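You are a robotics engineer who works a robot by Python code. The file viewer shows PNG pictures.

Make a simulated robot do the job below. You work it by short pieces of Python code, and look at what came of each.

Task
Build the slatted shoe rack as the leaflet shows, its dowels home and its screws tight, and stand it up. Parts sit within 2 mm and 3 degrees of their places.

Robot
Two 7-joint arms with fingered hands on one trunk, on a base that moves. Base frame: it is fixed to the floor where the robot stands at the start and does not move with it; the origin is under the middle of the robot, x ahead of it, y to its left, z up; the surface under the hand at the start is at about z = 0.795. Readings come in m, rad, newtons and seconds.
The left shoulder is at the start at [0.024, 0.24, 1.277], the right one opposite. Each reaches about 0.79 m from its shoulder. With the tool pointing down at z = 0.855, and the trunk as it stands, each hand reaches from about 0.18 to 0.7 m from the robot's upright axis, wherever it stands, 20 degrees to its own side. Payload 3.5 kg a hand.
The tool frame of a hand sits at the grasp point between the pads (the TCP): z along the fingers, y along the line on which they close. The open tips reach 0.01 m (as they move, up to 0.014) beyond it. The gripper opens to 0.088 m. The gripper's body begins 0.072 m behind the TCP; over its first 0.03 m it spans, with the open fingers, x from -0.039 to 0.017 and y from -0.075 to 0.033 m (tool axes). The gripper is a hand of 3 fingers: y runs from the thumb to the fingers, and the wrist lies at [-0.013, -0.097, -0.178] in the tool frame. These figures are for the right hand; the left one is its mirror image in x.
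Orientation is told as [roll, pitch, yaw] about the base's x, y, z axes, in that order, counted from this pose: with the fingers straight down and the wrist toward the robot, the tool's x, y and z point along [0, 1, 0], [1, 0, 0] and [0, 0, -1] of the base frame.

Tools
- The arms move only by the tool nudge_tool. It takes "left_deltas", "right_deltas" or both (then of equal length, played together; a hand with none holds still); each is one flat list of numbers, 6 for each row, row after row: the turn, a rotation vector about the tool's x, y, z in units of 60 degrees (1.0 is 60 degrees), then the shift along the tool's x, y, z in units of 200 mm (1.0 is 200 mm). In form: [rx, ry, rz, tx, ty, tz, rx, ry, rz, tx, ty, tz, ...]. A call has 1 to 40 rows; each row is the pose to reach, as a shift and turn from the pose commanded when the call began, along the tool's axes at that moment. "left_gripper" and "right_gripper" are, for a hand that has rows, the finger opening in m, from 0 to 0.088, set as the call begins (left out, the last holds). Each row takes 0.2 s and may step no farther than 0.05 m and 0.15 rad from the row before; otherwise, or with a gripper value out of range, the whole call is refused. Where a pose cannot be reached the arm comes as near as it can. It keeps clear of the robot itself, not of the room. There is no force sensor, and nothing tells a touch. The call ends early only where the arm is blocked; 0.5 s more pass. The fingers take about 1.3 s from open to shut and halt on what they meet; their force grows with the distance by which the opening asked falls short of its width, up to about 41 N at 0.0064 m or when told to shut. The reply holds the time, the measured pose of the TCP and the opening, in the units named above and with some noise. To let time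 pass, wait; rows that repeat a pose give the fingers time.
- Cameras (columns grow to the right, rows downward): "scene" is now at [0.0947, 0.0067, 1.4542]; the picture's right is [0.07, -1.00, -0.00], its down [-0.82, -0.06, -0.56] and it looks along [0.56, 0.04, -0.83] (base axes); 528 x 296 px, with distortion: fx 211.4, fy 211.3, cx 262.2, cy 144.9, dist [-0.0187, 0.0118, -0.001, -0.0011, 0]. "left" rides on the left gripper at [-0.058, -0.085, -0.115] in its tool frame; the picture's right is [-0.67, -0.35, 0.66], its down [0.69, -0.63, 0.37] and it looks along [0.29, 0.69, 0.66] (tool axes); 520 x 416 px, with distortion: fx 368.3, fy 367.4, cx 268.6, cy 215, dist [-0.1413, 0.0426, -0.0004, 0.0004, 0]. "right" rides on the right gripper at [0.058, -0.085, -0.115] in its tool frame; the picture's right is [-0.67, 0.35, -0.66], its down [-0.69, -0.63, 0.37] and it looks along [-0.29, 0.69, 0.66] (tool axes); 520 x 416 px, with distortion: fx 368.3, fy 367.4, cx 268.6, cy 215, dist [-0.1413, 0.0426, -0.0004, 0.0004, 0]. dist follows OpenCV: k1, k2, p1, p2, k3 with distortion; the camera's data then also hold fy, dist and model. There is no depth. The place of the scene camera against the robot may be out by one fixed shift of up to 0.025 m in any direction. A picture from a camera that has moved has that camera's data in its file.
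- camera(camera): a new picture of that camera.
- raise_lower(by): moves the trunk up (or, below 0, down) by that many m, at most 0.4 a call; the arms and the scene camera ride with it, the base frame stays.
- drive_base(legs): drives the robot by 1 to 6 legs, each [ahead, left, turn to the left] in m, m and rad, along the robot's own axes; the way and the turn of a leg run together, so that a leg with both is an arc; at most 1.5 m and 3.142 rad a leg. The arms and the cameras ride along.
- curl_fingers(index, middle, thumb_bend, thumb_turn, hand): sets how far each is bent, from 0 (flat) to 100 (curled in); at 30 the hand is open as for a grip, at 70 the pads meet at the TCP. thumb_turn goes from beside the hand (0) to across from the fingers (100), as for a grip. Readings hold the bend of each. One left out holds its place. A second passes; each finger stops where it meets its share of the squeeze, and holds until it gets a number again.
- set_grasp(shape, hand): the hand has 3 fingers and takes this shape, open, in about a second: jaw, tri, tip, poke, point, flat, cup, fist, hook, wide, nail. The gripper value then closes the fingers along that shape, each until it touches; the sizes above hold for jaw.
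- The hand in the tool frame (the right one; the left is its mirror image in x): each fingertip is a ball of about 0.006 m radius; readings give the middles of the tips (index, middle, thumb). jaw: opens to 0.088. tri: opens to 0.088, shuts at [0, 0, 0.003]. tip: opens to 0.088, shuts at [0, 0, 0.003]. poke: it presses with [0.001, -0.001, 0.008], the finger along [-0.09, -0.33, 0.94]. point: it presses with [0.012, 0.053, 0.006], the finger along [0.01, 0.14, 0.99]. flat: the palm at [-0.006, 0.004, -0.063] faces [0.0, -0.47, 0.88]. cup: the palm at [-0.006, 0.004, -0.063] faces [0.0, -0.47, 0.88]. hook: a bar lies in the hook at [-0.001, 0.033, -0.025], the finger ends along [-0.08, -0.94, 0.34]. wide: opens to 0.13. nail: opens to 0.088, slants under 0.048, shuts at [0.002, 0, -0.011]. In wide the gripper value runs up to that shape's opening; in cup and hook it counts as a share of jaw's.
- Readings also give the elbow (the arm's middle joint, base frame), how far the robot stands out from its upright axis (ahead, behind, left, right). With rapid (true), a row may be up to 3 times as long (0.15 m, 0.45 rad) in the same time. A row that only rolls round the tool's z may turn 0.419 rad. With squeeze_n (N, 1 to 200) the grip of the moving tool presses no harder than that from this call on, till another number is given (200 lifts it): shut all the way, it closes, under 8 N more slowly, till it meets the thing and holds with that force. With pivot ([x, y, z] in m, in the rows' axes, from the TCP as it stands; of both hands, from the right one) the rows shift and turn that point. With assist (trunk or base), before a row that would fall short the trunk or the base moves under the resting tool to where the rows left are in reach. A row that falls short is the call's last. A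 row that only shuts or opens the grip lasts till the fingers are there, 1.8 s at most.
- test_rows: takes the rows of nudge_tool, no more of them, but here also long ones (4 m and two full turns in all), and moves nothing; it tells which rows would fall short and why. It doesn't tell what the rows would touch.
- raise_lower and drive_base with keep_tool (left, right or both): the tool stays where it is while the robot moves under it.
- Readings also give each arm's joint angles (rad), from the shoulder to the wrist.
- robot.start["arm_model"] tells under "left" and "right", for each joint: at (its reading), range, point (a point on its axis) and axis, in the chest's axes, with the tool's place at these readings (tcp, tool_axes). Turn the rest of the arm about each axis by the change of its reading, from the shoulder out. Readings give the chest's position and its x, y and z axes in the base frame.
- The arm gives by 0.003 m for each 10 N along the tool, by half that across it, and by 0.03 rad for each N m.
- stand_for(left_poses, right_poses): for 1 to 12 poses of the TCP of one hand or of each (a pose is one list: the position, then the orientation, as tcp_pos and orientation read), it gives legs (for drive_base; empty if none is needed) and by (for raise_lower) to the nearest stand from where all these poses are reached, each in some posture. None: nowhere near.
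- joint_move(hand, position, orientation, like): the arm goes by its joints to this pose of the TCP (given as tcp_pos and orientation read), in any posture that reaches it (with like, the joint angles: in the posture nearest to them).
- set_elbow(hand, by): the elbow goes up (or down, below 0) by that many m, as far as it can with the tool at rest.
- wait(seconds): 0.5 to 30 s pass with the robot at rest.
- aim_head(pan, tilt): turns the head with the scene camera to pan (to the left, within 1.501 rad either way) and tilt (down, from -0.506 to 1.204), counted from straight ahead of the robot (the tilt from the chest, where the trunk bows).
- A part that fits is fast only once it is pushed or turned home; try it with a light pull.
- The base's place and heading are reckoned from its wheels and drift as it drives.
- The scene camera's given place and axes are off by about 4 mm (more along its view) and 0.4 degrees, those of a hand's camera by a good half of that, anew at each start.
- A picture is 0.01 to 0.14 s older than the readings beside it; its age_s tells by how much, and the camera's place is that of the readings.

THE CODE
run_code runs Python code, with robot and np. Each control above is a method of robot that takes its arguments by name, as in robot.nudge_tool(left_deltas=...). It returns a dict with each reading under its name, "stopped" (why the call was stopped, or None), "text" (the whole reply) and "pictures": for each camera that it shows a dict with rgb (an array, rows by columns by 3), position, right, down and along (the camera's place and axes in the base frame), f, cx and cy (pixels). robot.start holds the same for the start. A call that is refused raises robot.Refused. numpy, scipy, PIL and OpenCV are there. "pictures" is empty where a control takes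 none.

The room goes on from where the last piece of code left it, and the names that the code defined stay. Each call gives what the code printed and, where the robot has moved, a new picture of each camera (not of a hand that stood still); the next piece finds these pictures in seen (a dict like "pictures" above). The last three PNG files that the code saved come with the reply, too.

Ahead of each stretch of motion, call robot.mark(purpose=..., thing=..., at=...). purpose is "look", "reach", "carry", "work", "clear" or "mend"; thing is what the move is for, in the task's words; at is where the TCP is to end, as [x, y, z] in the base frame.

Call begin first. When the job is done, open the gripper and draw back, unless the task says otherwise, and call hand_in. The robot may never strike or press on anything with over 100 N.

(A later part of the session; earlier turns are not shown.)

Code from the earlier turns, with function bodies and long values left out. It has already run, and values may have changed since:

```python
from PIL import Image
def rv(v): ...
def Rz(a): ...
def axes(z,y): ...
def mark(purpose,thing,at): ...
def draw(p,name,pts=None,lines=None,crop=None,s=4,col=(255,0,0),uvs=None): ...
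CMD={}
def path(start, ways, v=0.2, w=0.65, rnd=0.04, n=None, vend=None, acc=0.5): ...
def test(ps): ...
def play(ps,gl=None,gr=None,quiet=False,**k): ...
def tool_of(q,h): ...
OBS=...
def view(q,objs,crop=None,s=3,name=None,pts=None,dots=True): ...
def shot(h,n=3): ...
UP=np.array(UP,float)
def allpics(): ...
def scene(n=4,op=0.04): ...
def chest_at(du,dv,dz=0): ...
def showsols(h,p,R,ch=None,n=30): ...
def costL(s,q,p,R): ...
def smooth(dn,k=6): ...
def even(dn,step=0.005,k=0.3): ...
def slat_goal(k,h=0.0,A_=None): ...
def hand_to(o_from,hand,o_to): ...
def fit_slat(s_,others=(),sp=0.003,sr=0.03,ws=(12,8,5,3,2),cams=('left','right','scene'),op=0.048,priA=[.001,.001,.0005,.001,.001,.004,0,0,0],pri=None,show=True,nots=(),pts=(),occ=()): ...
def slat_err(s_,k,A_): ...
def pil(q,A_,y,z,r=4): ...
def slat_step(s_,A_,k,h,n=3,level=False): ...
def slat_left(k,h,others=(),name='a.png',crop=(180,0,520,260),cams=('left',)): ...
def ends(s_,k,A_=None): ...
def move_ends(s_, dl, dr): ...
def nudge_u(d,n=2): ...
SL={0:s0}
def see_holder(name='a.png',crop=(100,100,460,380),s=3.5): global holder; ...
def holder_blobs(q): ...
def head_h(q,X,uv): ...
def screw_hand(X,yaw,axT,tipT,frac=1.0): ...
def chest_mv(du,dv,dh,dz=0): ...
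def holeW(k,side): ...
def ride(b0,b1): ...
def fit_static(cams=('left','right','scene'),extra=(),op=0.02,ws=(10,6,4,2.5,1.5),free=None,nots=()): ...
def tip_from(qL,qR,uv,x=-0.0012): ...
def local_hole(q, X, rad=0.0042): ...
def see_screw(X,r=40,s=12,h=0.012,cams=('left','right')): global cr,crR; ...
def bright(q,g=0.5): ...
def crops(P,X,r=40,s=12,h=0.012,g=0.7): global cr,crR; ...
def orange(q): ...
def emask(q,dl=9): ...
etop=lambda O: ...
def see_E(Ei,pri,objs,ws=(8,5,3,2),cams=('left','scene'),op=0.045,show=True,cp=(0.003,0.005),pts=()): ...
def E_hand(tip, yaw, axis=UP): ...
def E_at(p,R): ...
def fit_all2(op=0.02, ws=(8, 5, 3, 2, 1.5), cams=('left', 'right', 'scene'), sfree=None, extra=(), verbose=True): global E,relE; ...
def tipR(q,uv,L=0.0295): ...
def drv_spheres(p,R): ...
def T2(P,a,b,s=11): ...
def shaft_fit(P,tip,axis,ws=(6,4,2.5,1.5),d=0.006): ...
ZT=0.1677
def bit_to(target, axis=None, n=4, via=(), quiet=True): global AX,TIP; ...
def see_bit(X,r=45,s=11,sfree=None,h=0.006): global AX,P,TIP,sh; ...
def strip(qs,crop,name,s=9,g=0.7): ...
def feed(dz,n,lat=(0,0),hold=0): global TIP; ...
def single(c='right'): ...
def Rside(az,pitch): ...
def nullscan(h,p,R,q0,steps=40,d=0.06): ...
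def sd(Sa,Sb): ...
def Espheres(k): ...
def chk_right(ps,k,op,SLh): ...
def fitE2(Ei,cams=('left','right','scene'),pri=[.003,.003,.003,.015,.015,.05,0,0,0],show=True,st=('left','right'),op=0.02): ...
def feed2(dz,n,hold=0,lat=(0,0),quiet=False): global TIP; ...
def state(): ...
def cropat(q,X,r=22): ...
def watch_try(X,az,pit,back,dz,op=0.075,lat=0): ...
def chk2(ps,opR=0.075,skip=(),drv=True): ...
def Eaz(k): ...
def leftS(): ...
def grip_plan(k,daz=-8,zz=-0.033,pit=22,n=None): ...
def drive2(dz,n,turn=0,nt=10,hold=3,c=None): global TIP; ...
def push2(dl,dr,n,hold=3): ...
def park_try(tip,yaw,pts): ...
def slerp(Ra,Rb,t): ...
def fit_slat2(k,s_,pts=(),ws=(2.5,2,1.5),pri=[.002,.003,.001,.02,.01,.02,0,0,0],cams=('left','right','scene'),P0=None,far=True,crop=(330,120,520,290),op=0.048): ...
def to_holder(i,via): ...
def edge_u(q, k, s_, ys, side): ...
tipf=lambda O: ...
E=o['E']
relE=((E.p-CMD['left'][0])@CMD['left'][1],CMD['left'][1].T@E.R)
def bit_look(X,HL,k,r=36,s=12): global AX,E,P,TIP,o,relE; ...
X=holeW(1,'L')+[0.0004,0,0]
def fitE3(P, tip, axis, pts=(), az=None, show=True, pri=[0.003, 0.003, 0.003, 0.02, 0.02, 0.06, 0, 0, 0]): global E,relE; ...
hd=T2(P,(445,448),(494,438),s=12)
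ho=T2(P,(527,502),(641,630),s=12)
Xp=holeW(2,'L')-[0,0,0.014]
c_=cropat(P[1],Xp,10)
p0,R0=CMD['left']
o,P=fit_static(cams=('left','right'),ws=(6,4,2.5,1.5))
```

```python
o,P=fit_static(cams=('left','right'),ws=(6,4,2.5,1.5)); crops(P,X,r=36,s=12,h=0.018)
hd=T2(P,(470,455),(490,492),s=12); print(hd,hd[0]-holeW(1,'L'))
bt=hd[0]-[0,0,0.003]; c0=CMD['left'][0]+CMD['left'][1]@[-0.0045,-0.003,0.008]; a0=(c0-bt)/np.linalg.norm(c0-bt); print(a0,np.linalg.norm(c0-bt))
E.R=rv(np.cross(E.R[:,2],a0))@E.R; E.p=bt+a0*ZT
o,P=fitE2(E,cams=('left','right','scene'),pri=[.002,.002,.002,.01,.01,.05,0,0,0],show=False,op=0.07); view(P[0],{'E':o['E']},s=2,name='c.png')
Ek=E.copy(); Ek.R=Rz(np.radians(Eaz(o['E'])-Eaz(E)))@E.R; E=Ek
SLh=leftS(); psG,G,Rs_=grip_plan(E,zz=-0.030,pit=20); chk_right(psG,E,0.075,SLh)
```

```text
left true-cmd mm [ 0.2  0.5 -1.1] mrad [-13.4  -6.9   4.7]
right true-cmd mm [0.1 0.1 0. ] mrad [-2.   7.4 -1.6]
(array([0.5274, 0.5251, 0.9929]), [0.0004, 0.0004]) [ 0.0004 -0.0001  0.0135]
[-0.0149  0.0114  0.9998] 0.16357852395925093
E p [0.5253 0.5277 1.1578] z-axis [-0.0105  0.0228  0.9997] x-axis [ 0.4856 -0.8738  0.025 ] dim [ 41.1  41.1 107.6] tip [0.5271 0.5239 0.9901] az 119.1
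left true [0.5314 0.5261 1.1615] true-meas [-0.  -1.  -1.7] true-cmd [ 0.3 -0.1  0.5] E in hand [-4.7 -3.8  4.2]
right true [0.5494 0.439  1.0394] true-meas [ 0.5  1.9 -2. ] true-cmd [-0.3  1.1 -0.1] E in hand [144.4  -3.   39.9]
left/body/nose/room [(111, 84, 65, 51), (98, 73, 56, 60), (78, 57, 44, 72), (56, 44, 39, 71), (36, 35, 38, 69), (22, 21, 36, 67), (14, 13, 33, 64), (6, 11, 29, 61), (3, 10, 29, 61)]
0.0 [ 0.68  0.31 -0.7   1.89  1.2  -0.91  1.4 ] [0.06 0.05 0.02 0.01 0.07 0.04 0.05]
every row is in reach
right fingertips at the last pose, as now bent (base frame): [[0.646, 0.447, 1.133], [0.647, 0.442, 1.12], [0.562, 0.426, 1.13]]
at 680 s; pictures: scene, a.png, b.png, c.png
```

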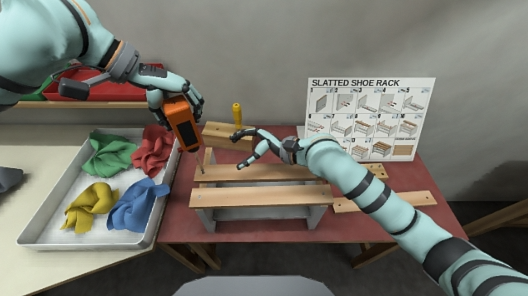

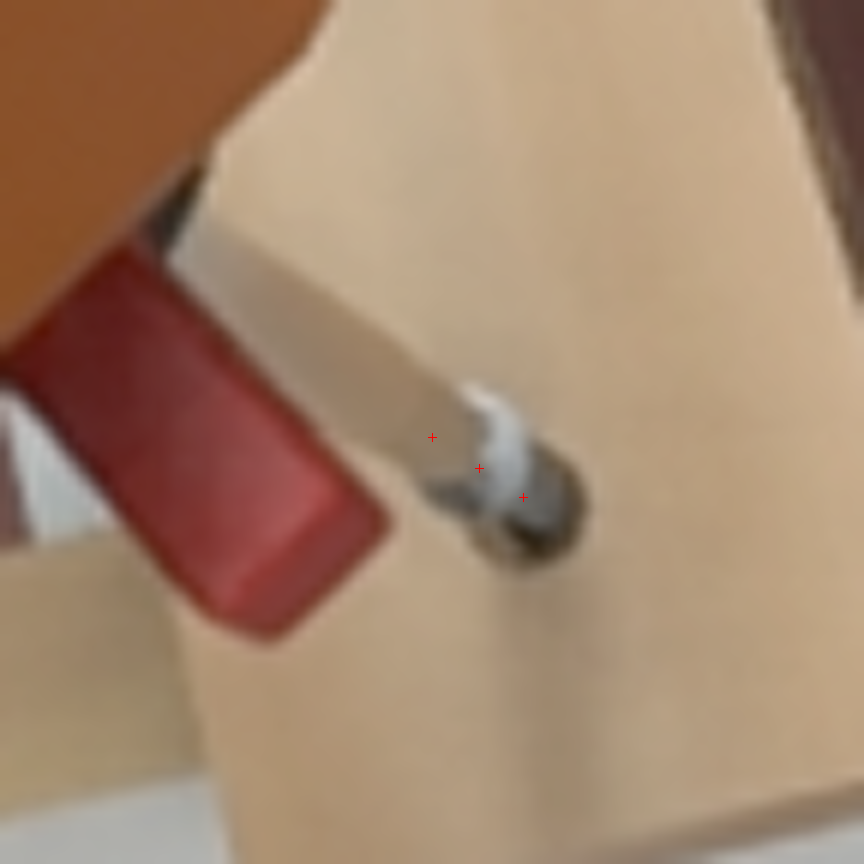

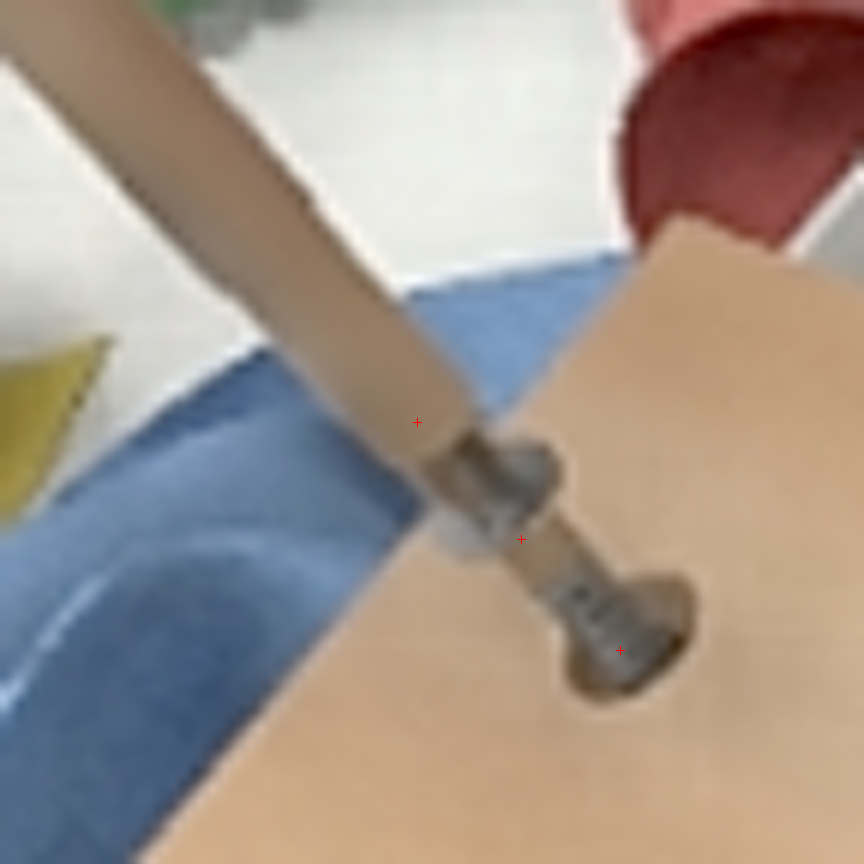

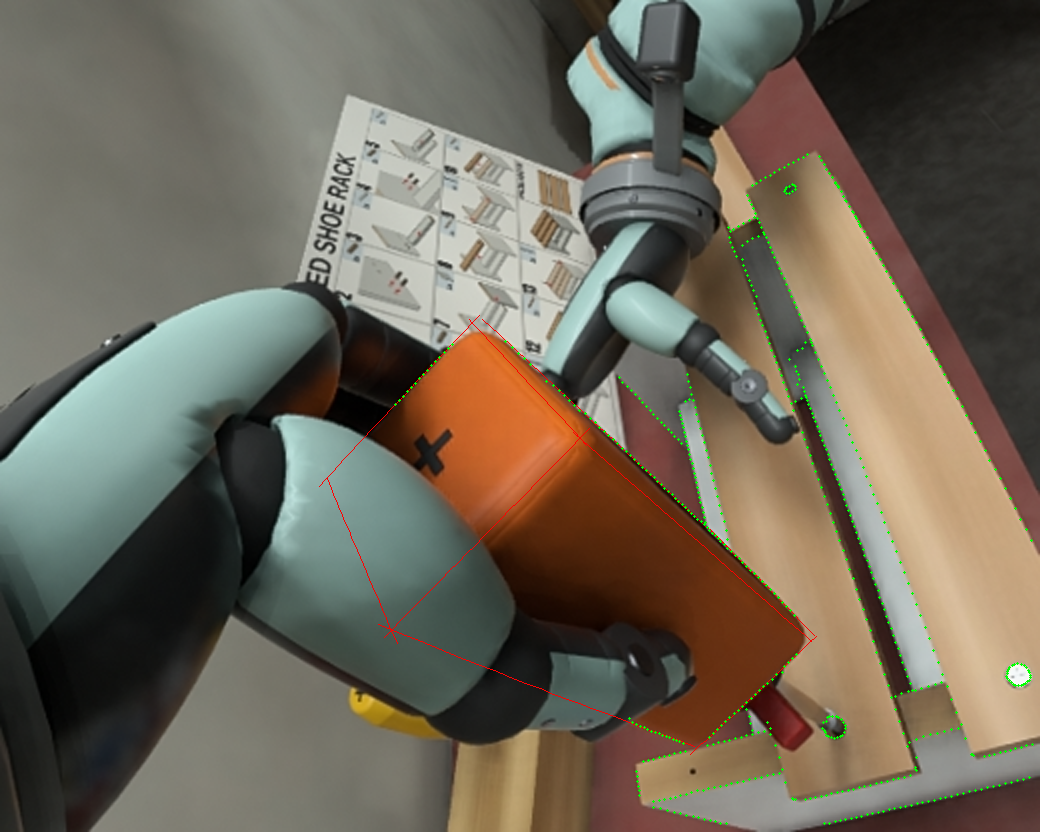

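```python
E=o['E']; psG,G,Rs_=grip_plan(E,zz=-0.031,pit=15); chk_right(psG,E,0.075,SLh)
mark('reach','screwdriver',G)
r=play({'right':psG},quiet=True)
o,P=fitE2(E,cams=('left','right'),pri=[.002,.002,.002,.01,.01,.05,0,0,0],show=False)
print('UP in left tool',(UP@CMD['left'][1]).round(3))
qL=shot('left',3); draw(bright(qL,0.8),'a.png',s=2)
```

```text
left/body/nose/room [(110, 84, 65, 51), (95, 70, 53, 59), (72, 52, 41, 71), (48, 40, 38, 70), (30, 26, 34, 68), (19, 13, 33, 64), (11, 11, 28, 62), (8, 10, 28, 61)]
0.0001 [ 0.64  0.3  -0.69  1.86  1.24 -0.82  1.33] [0.05 0.06 0.02 0.   0.08 0.02 0.07]
every row is in reach
right fingertips at the last pose, as now bent (base frame): [[0.647, 0.447, 1.133], [0.647, 0.443, 1.119], [0.562, 0.427, 1.129]]
["right joints allow a turn about the tool's z of: [2.094, -0.175]"]
code316:6: RuntimeWarning: invalid value encountered in cast
  u=np.clip(uv[:,0].round().astype(int),0,W_-1); v=np.clip(uv[:,1].round().astype(int),0,H_-1)
E p [0.5252 0.5281 1.1573] z-axis [-0.012   0.0266  0.9996] x-axis [ 0.4865 -0.8732  0.0291] dim [ 41.1  41.1 107.6] tip [0.5272 0.5236 0.9897] az 119.1
left true [0.5314 0.5263 1.1611] true-meas [-0.1 -1.6 -1.7] true-cmd [0.4 0.1 0.2] E in hand [-4.7 -4.   4.3]
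right true [0.5276 0.5243 1.1253] true-meas [-0.6 -1.2 -2.4] true-cmd [ 0.9  0.  -2.2] E in hand [32.  -1.2 -4.2]
UP in left tool [-0.13   0.031 -0.991]
at 682 s; pictures: scene, right, a.png
```

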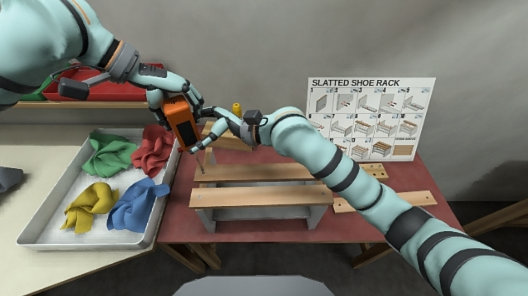

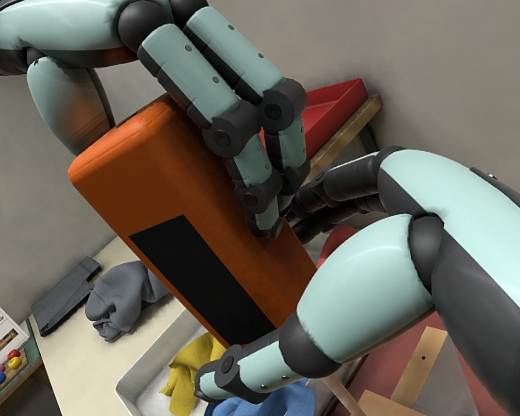

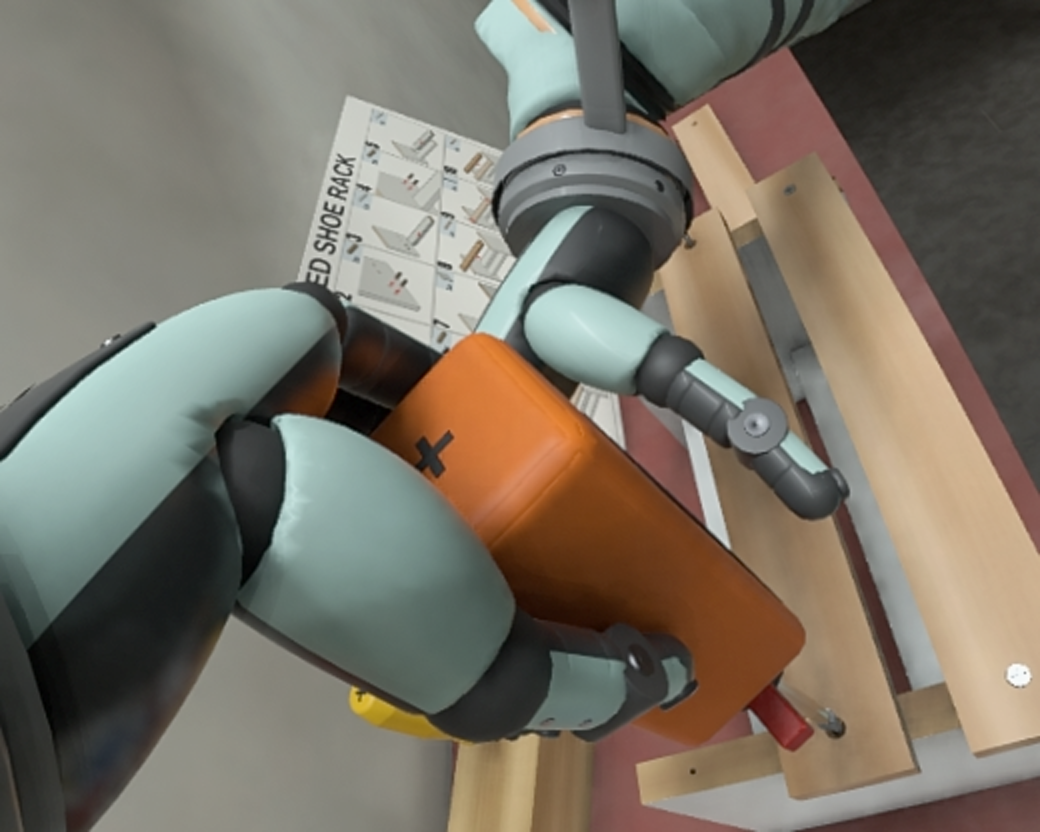

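```python
E=o['E']; CMD['right']=(CMD['right'][0]+np.array([0.0009,0,-0.0022]),CMD['right'][1])
def drive3(dz,n,turn=0,tilt=0,lat=(0,0),nt=10,hold=3,c=None,extraL=0):
    ps={'left':[],'right':[]}; pl,Rl=CMD['left']; pr,Rr0=CMD['right']; pv=np.array([-0.001,0,0.003])
    for i in range(1,n+1):
        s=min(1,i/nt); s=s*s*(3-2*s); d=np.array([0,0,-dz*i/n]); la=np.r_[lat,0]*s; Rr=Rz(np.radians(turn*s)); Rn=Rl@rv(np.array([0,tilt*s,0]))
        ps['left'].append((pl+Rl@pv-Rn@pv+d*(1+extraL/dz)+la,Rn))
        c_=pr if c is None else c
        ps['right'].append((c_+Rr@(pr-c_)+d+la*0.82,Rr@Rr0))
    for h in ps: ps[h]+=[ps[h][-1]]*hold
    t_=test(ps); assert 'every row is in reach' in t_ and 'short' not in t_, t_
    r=play(ps,quiet=True); state(); return r
mark('work','drive middle left screw',CMD['left'][0]-[0,0,0.02])
r=play({'right':[CMD['right']]},gr=0.028,squeeze_n=41,quiet=True); state()
r=drive3(0.0185,28,turn=-9,tilt=0.15,lat=(0.002,-0.0025),c=E.W([0,0,-0.031]),hold=3)
q1=shot('left',4); q2=shot('left',1); q3=shot('left',1)
strip([q1,q2,q3],cropat(q1,X,16),'a.png',s=11)
Ei=E.copy(); Ei.R=Rz(np.radians(-5))@rv(np.cross(E.R[:,2],UP))@E.R; Ei.p=X+[0,0,-0.004+ZT]
o,P=fitE2(Ei,cams=('left','right','scene'),show=False); view(P[0],o,s=2,name='b.png')
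```

```text
["right joints allow a turn about the tool's z of: [2.094, -0.175]"]
left [0.5313 0.5278 1.1624] err [0.3 1.6 1.5] rot [-10.4  -6.8   0.9] [[-4.0, 21.4, 3.9], [10.5, 20.1, 3.4], [-4.6, -27.4, 2.7]] [55.0, 57.0, 55.0, 97.0]
right [0.5285 0.5252 1.1273] err [0.9 0.9 2. ] rot [-5.5  8.6 -0.9] [[6.6, 24.0, 2.8], [-9.5, 25.2, 2.7], [-0.2, -23.9, 2.8]] [54.0, 53.0, 57.0, 100.0]
t 683.2 None
["left joints allow a turn about the tool's z of: [1.222, -1.745]", "right joints allow a turn about the tool's z of: [1.222, -0.524]"]
left [0.5324 0.5261 1.146 ] err [-0.2  2.5  3.4] rot [-3.2 -6.3 -3. ] [[-4.3, 22.1, 3.8], [8.8, 20.1, 3.2], [-5.1, -26.9, 2.6]] [56.0, 57.0, 55.0, 96.0]
right [0.5285 0.5218 1.1132] err [-0.3 -0.2  6.4] rot [2.5 2.6 8.2] [[5.4, 24.6, 3.9], [-8.8, 26.5, 3.9], [0.8, -24.7, 3.6]] [53.0, 52.0, 55.0, 100.0]
t 689.9 None
E p [0.5283 0.5249 1.1445] z-axis [ 0.0046 -0.0006  1.    ] x-axis [ 0.4426 -0.8967 -0.0026] dim [ 41.1  41.1 107.6] tip [0.5275 0.525  0.9768] az 116.3
left true [0.5342 0.5238 1.1448] true-meas [ 1.8 -2.3 -1.2] true-cmd [1.6 0.2 2.2] E in hand [-5.2 -3.1  0.1]
right true [0.5295 0.5205 1.1138] true-meas [ 1.  -1.3  0.6] true-cmd [ 0.7 -1.5  7. ] E in hand [30.8 -0.6 -3.4]
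at 690 s; pictures: scene, right, left, a.png, b.png
```

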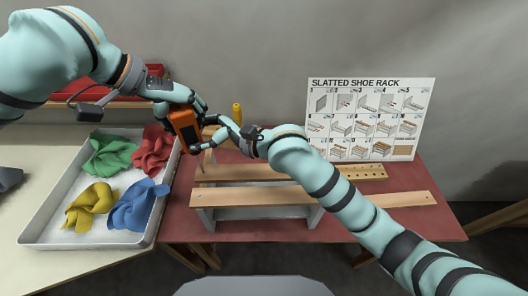

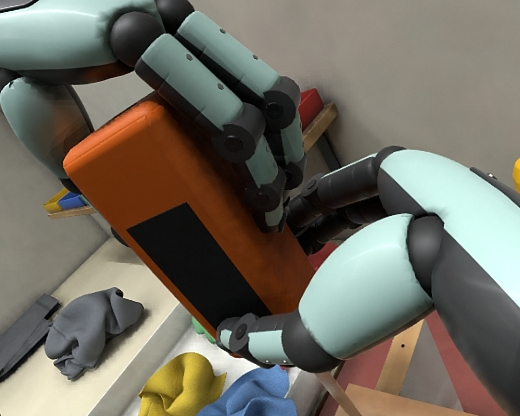

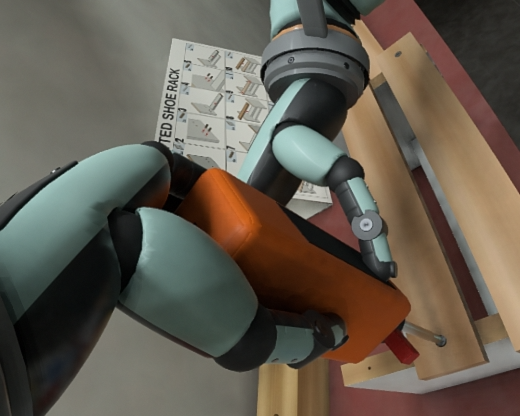

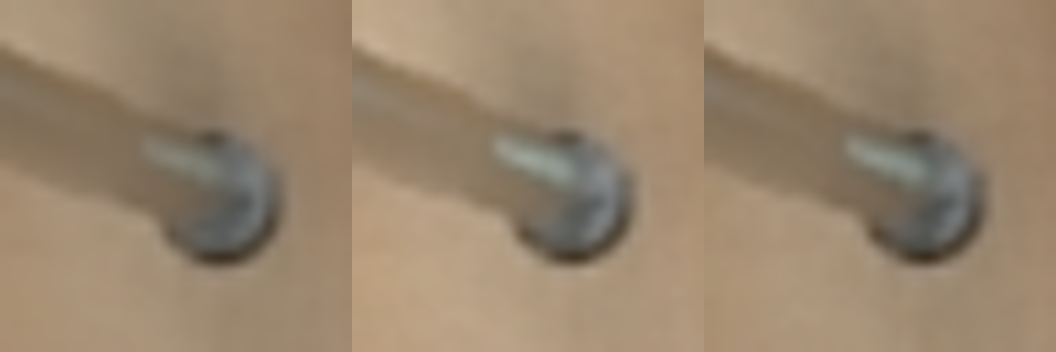

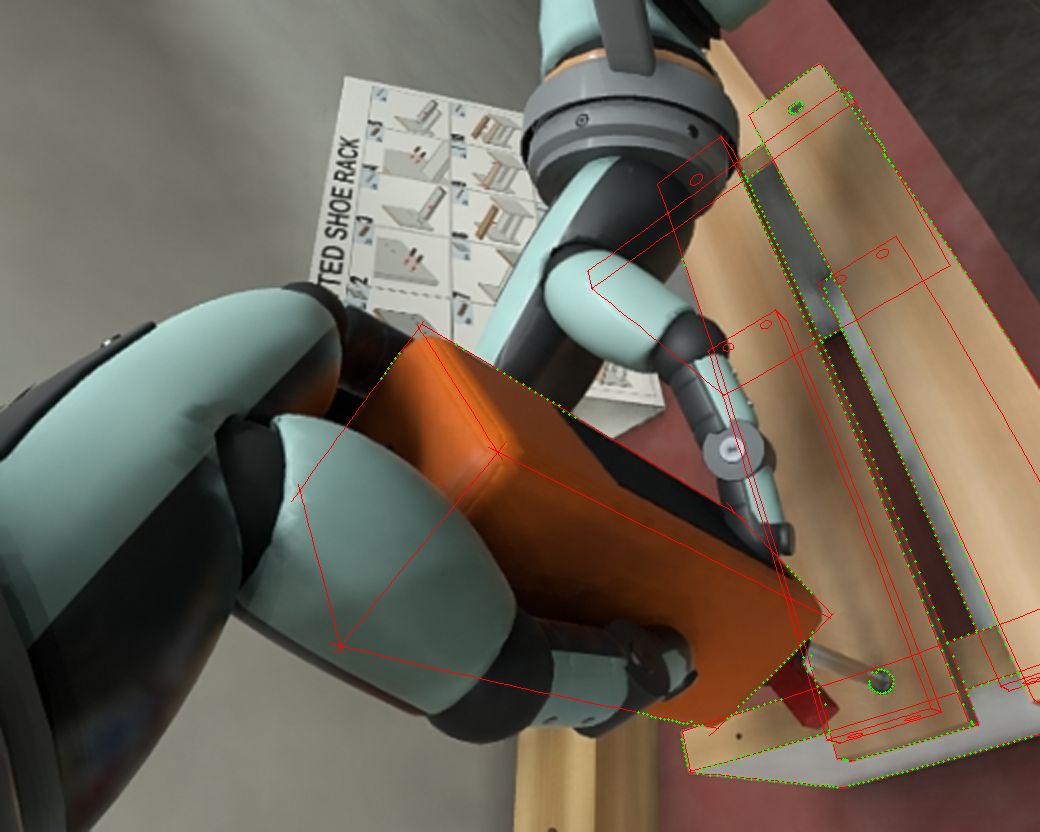

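```python
E=o['E']; q0=q1
r=push2(0.009,0.006,10,hold=3)
q1=shot('left',4); q2=shot('left',1); q3=shot('left',1)
strip([q0,q1,q2,q3],cropat(q1,X,16),'a.png',s=11)
Ei=E.copy(); Ei.p=E.p-[0,0,0.002]
o,P=fitE2(Ei,cams=('left','right','scene'),show=False)
```

```text
["left joints allow a turn about the tool's z of: [1.396, -1.745]", "right joints allow a turn about the tool's z of: [1.222, -0.524]"]
left [0.532  0.5254 1.1406] err [-0.6  1.8  7. ] rot [-4.4 -5.7  5.9] [[-3.9, 22.0, 3.4], [9.7, 18.8, 2.9], [-7.1, -28.3, 1.5]] [56.0, 58.0, 55.0, 96.0]
right [0.5272 0.5222 1.1086] err [-1.6  0.2  7.8] rot [ 5.1  0.1 14.2] [[5.4, 24.6, 3.9], [-8.8, 26.5, 3.9], [0.2, -25.9, 2.6]] [53.0, 52.0, 55.0, 100.0]
t 693.6 None
E p [0.5295 0.5255 1.1409] z-axis [-0.0038 -0.0147  0.9999] x-axis [ 0.5193 -0.8545 -0.0106] dim [ 41.1  41.1 107.6] tip [0.5302 0.5279 0.9732] az 121.3
left true [0.5314 0.5233 1.1395] true-meas [-0.7 -2.1 -1.1] true-cmd [-1.3 -0.3  5.9] E in hand [-0.9 -2.6 -1.5]
right true [0.5318 0.523  1.1046] true-meas [ 4.6  0.9 -4. ] true-cmd [3.1 1.1 3.8] E in hand [35.8 -2.4 -6.4]
at 694 s; pictures: scene, right, left, a.png
```

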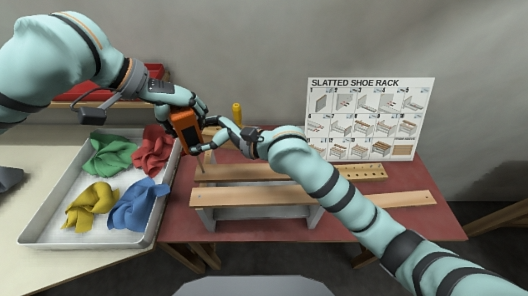

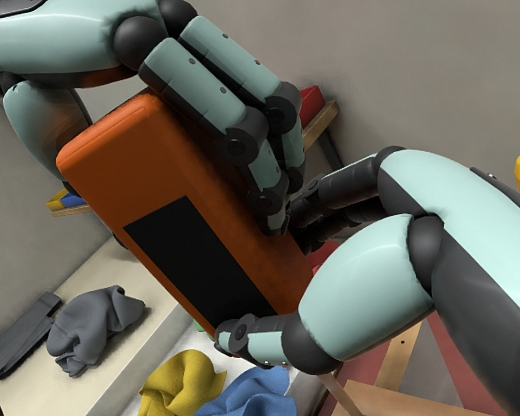

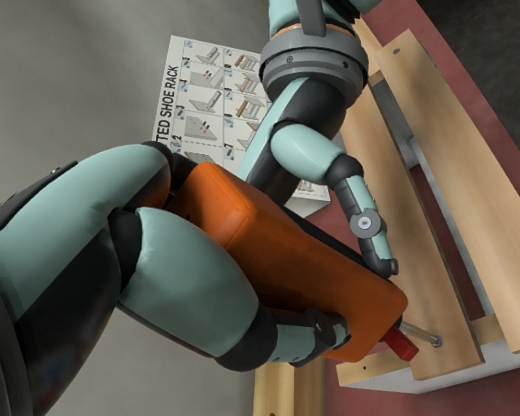

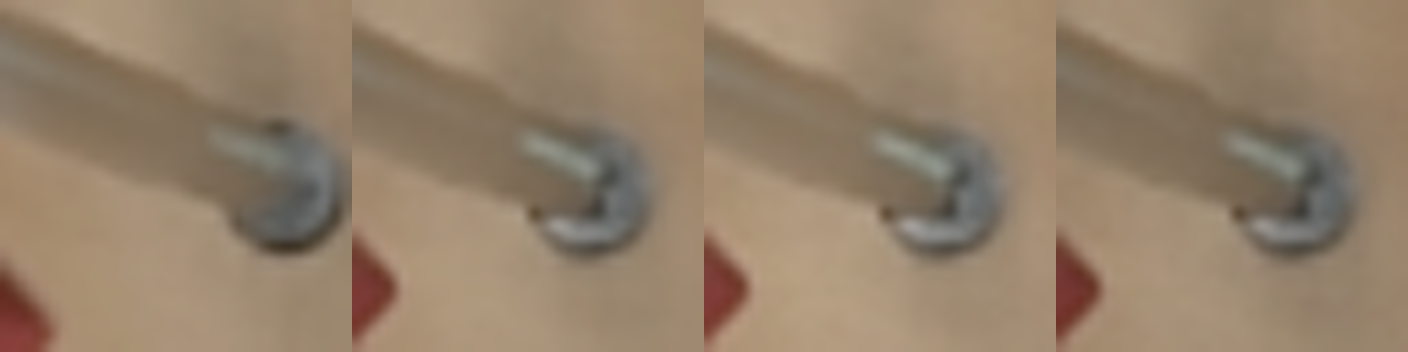

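```python
q0=q1
r=push2(0.004,0.0015,3,hold=3)
q1=shot('left',4); q2=shot('left',1)
ims=[np.array(draw(bright(q,0.7),None,crop=cropat(q,X,14),s=14)) for q in(q0,q1,q2)]; Image.fromarray(np.concatenate(ims,1)).save('a.png')
o,P=fitE2(Ei,cams=('left','scene'),pri=[.002,.002,.002,.01,.01,.05,0,0,0],show=False); view(P[0],o,s=2,name='b.png')
```

```text
["left joints allow a turn about the tool's z of: [1.396, -1.745]", "right joints allow a turn about the tool's z of: [1.222, -0.524]"]
left [0.5317 0.5246 1.138 ] err [-0.9  1.1  8.4] rot [-1.9 -6.9  3. ] [[-3.9, 22.0, 3.4], [9.7, 18.8, 2.9], [-7.2, -27.0, 1.2]] [56.0, 58.0, 55.0, 96.0]
right [0.5277 0.5234 1.1056] err [-1.   1.4  6.3] rot [ 5.5 -1.9 11.2] [[8.1, 23.8, 3.7], [-7.1, 26.2, 4.1], [0.4, -25.0, 2.6]] [53.0, 52.0, 55.0, 100.0]
t 695.3 None
E p [0.5292 0.5252 1.1418] z-axis [-0.0018 -0.0164  0.9999] x-axis [ 0.5126 -0.8585 -0.0131] dim [ 41.1  41.1 107.6] tip [0.5295 0.5279 0.9741] az 120.8
left true [0.5308 0.5228 1.1391] true-meas [-1.  -1.8  1.1] true-cmd [-1.9 -0.7  9.5] E in hand [-0.6 -2.6 -2.8]
at 695 s; pictures: scene, a.png, b.png
```

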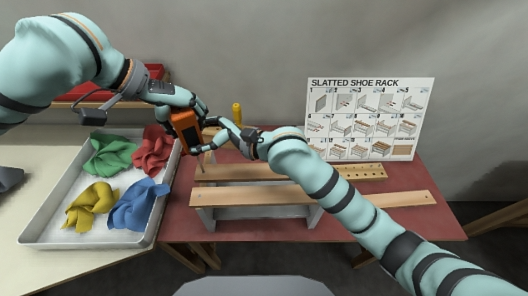

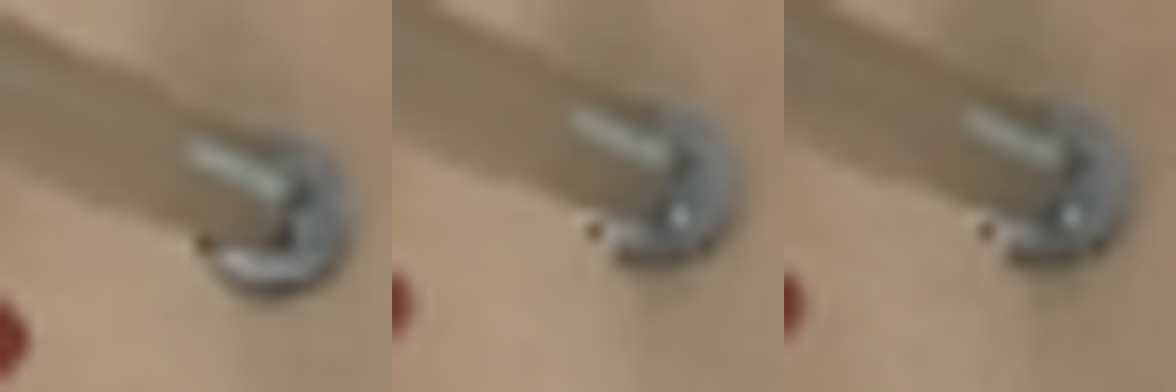

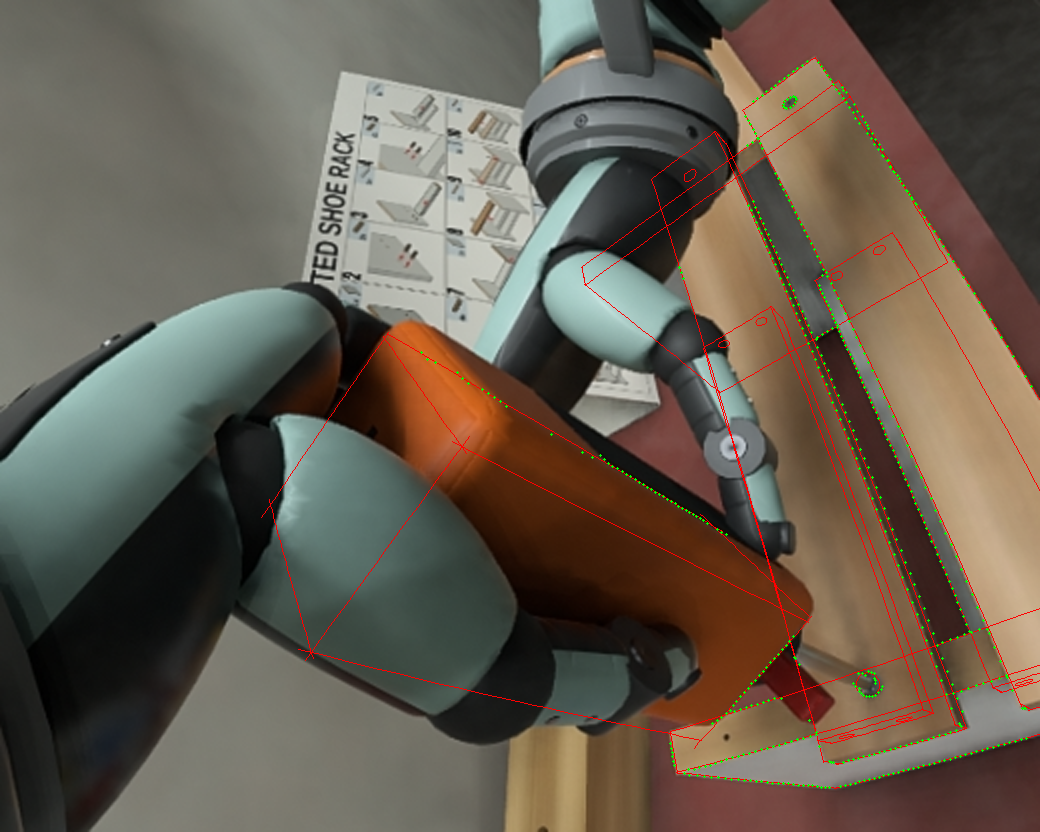

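```python
def set_rel(tl,tip,az,cz=None):
    global E,relE
    c=tl[0]+tl[1]@[-0.005,-0.0033,0]; ax=(c-tip)/np.linalg.norm(c-tip); a=np.radians(az)
    E=E.copy(); E.R=axes(ax,[np.sin(a),-np.cos(a),0]); E.p=tip+ax*ZT
    relE=((E.p-tl[0])@tl[1],CMD['left'][1].T@E.R); print(E,Eaz(E),relE[0],relE[1][:,2])
tl=tool_of(P[0],'left'); set_rel(tl,np.r_[holeW(1,'L')[:2],0.9748],116)
g=slat_goal(1,0.0002); g.p=g.p+[0.0005,0.0002,0]; g.name='s1'; SL[1]=g; OBS.pop('scr',None)
CMD['left']=(CMD['left'][0]-[0,0,0.002],CMD['left'][1])
upL=(CMD['left'][0]+[0,0,0.013],CMD['left'][1]); upR=(CMD['right'][0]+[0,0,0.007],CMD['right'][1]); Rc=upR[1]
X=holeW(1,'R'); HL=X+[0,0,0.0155]
hovL=E_hand(HL+[0,0,0.012],-66); wR=watch_try(HL,112,22,0.09,0.062)[:2]; print(watch_try(HL,112,22,0.09,0.062)[2:],Eaz(E_at(*hovL)))
psT={'right':path(upR,[(upR[0]-0.06*Rc[:,2]-[0,0,0.015],Rc),(wR[0]+[0,0.03,0.03],wR[1]),wR],v=0.22,rnd=0.04)}
N=len(psT['right']); pl=path(upL,[(upL[0]+[0,0,0.045],upL[1]),(hovL[0]+[0,0.035,0.008],hovL[1]),hovL],v=0.2,rnd=0.03)
psT['left']=[upL]*2+pl; psT['right']+=[wR]*(len(psT['left'])-N)
sv=dict(CMD); CMD['left']=upL; CMD['right']=upR; chk2(psT); CMD.update(sv)
```

```text
E p [0.5249 0.5242 1.1425] z-axis [-0.0126 -0.0058  0.9999] x-axis [ 0.4384 -0.8988  0.0003] dim [ 41.1  41.1 107.6] 116.00000000000001 [-0.005  -0.0032 -0.0036] [ 0.0054  0.032  -0.9995]
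([[167.0, 332.0], [154.0, 317.0], [180.0, 347.0]], [False, False, False], np.float64(37.0), np.float64(0.241)) 119.87764917541453
[(13, 11, 61, 'trunk', 0, 's1'), (22, 18, 66, 'trunk', 0, 's1'), (45, 43, 73, 'trunk', 7, 's1'), (89, 72, 81, 'trunk', 27, 's1'), (121, 97, 85, 'scr2', 44, 's1'), (128, 102, 80, 'scr2', 44, 's1'), (134, 107, 82, 'scr2', 43, 's1'), (140, 113, 74, 'scr2', 42, 's1'), (146, 118, 76, 'scr2', 41, 's1'), (152, 120, 85, 's1', 40, 's1'), (150, 111, 80, 's1', 38, 'trunk'), (137, 94, 79, 's1', 27, 'scr2'), (124, 81, 79, 's1', 14, 'scr2'), (120, 77, 79, 's1', 13, 'scr2')]
right 0.0001 [ 0.34  0.93 -0.3   1.46  2.57 -1.31  0.28] [0.04 0.15 0.08 0.11 0.26 0.14 0.21]
left 0.0001 [ 1.45  0.26 -0.94  1.56  1.6  -1.5   0.8 ] [0.08 0.1  0.07 0.1  0.08 0.02 0.1 ]
every row is in reach
at 695 s; pictures: scene
```

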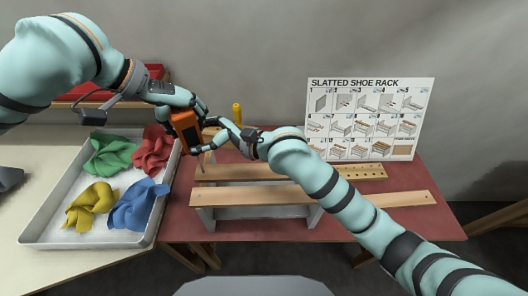

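```python
mark('clear','middle left screw',upL[0])
r=play({'left':path(CMD['left'],[upL],n=3),'right':path(CMD['right'],[upR],n=3)},quiet=True)
mark('carry','screwdriver to the middle right screw',hovL[0])
r=play({'left':[upL]+psT['left'],'right':[upR]+psT['right']},gr=0.075,quiet=True); state()
bit_look(X,HL,1)
```

```text
["left joints allow a turn about the tool's z of: [1.222, -1.745]", "right joints allow a turn about the tool's z of: [1.222, -0.524]"]
["left joints allow a turn about the tool's z of: [1.571, -1.745]", "right joints allow a turn about the tool's z of: [2.094, -0.873]"]
left [0.5403 0.2295 1.1737] err [-1.   3.2  3. ] rot [-8.5 -5.5 -4.2] [[-4.2, 21.8, 4.2], [8.5, 20.4, 2.9], [-6.9, -26.5, 3.0]] [56.0, 57.0, 55.0, 96.0]
right [0.5693 0.1448 1.0446] err [0.2 1.  3.6] rot [-4.1  8.   0.7] [[4.9, 42.9, 3.9], [-8.9, 43.6, 3.0], [0.6, -45.9, 2.4]] [36.0, 36.0, 33.0, 98.0]
t 701.5 None
left true-cmd mm [ 0.9 -0.2 -0.5] mrad [-7.3 -1.3 -5.3]
right true-cmd mm [ 0.3 -1.3  3.5] mrad [-1.7 10.3  0.8]
E [0.5356 0.2268 1.1725] tip [0.534  0.2245 1.0049] axis [  9.4  13.7 999.9] az 123.1 in hand [-5.7 -3.2 -2.5]
at 702 s; pictures: scene, right, left, a.png, b.png
```

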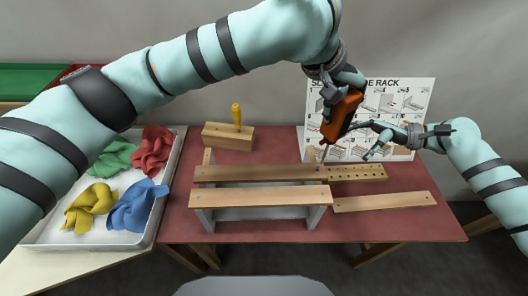

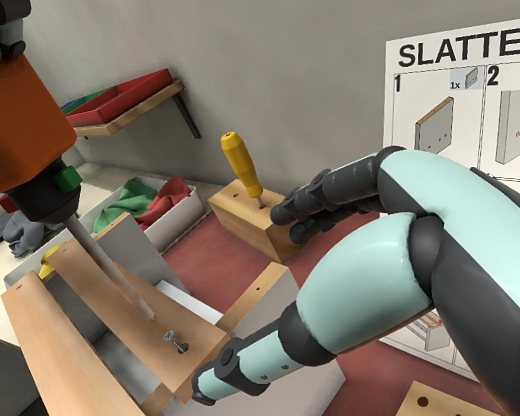

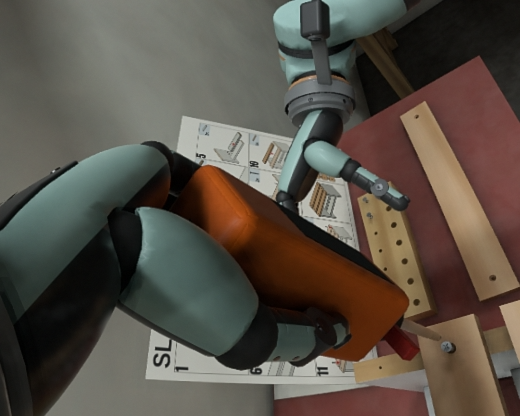

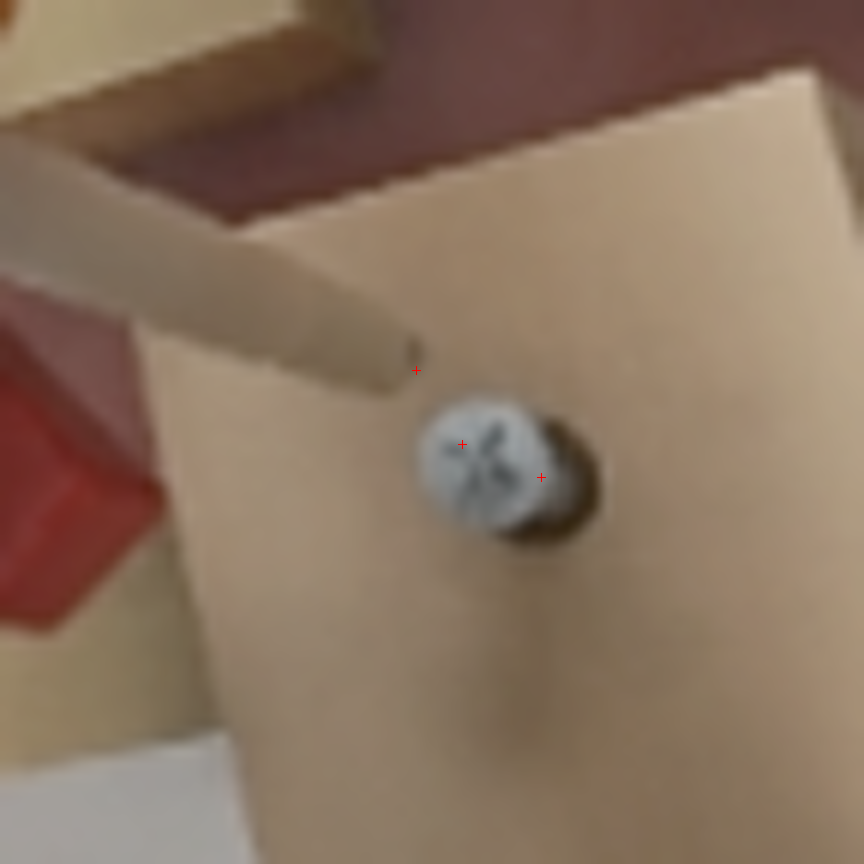

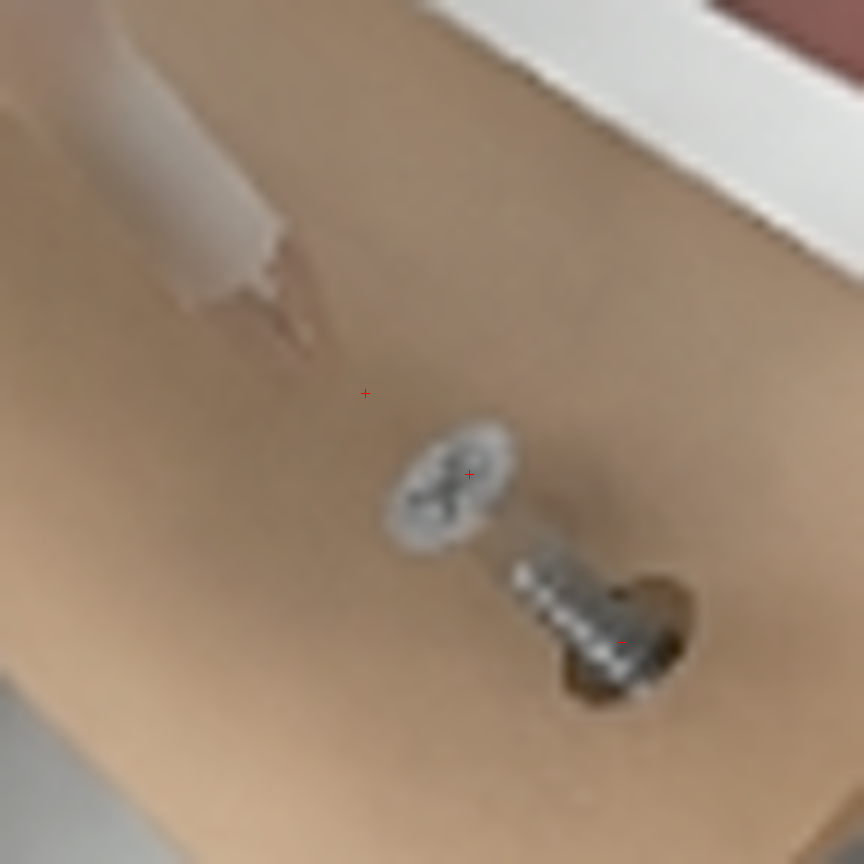

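```python
hd=T2(P,(483,466),(450,487),s=12); tp=T2(P,(418,368),(324,358),s=12); ho=T2(P,(537,482),(628,642),s=12); print(hd,tp,hd[0]-X,ho[0]-X)
HL=hd[0]; TIP=tp[0].copy(); AX=E.p-TIP; AX/=np.linalg.norm(AX); print(AX)
mark('reach','middle right screw',CMD['left'][0]+HL-TIP)
r=bit_to(HL+[0,0,0.002],axis=UP,n=5,via=[HL+[0,-0.0005,0.008]])
bit_look(X,HL,1)
```

```text
(array([0.5345, 0.2286, 0.9938]), [0.0002, 0.0002]) (array([0.5334, 0.225 , 1.0077]), [0.0003, 0.0003]) [-0.0009  0.0014  0.0148] [ 0.0003  0.0001 -0.0004]
[0.0133 0.0108 0.9999]
["left joints allow a turn about the tool's z of: [1.571, -1.745]"]
left true-cmd mm [0.4 0.  1.2] mrad [-7.1 -2.6 -5.1]
right true-cmd mm [-0.1 -0.2  0. ] mrad [-1.4 10.4  1. ]
E [0.5348 0.2287 1.1618] tip [0.5356 0.2283 0.9941] axis [  -4.9    2.4 1000. ] az 123.1 in hand [-5.8 -3.2 -2.5]
at 703 s; pictures: scene, left, a.png, b.png
```

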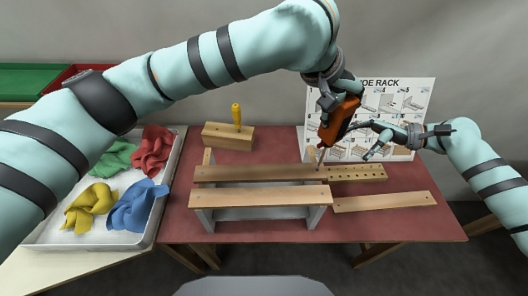

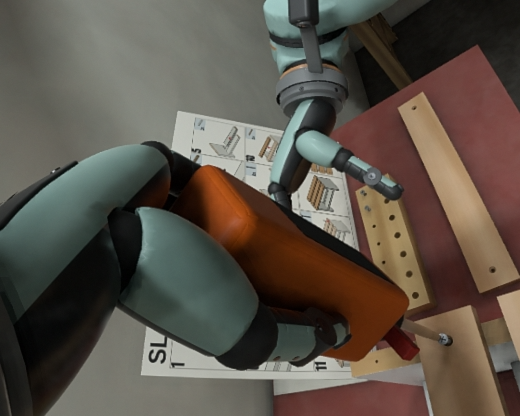

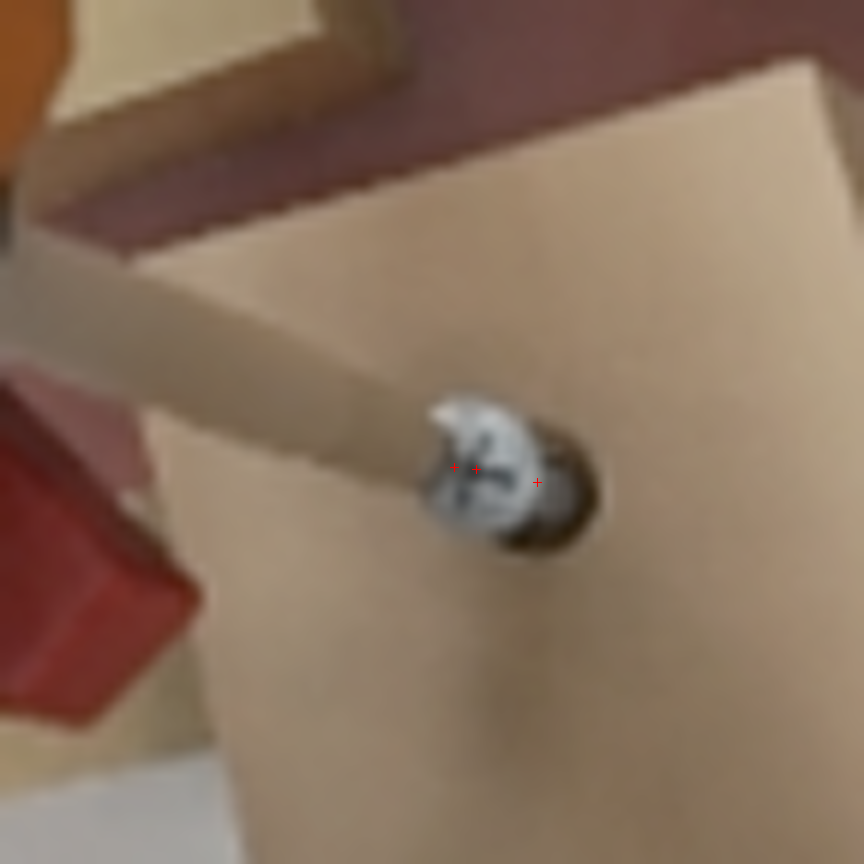

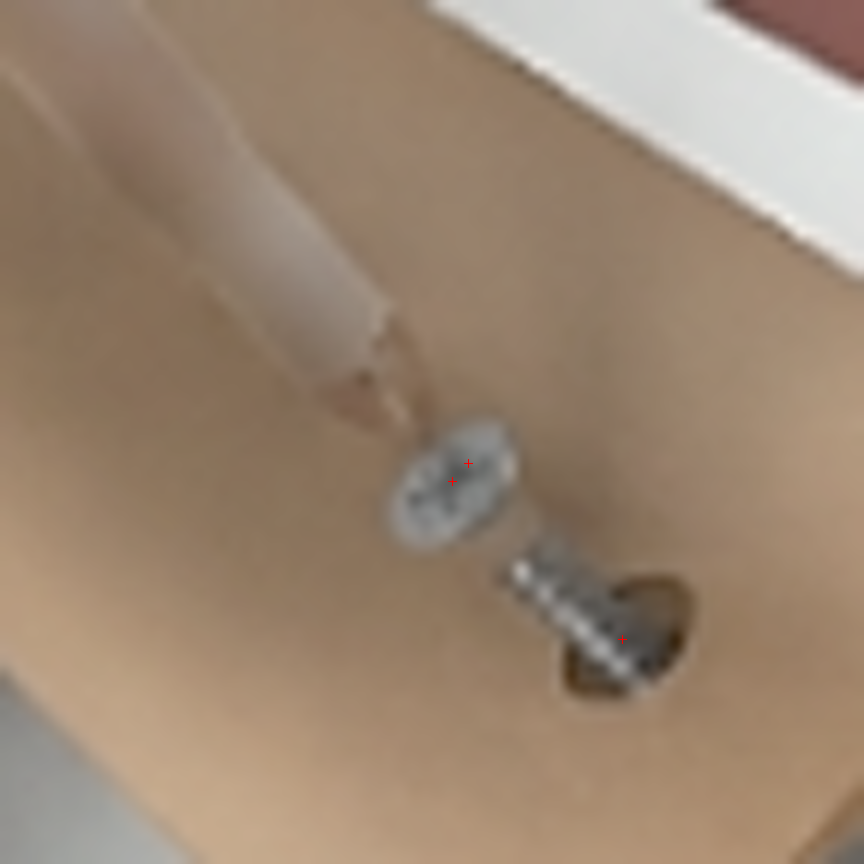

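```python
tp=T2(P,(452,462),(428,440),s=12); hd=T2(P,(477,470),(453,483),s=12); print(tp,hd); TIP=tp[0].copy(); HL=hd[0]; AX=UP.copy()
mark('work','drive middle right screw',CMD['left'][0]-[0,0,0.025])
r=bit_to(np.r_[X[:2],HL[2]-0.0095],n=12,via=[HL+[0,0,0.0015],HL-[0,0,0.002],np.r_[X[:2],HL[2]-0.004]])
o,P=fit_static(cams=('left','right'),ws=(6,4,2.5,1.5)); crops(P,X,r=36,s=12,h=0.018)
```

```text
(array([0.5349, 0.2285, 0.9969]), [0.0, 0.0]) (array([0.5344, 0.2286, 0.9936]), [0.0, 0.0])
["left joints allow a turn about the tool's z of: [1.571, -1.745]"]
left true-cmd mm [0.  0.4 4. ] mrad [-9.2 -4.7  2.2]
right true-cmd mm [-0.5  0.3  0.2] mrad [-1.4  9.7  1. ]
at 707 s; pictures: scene, left, a.png, b.png
```

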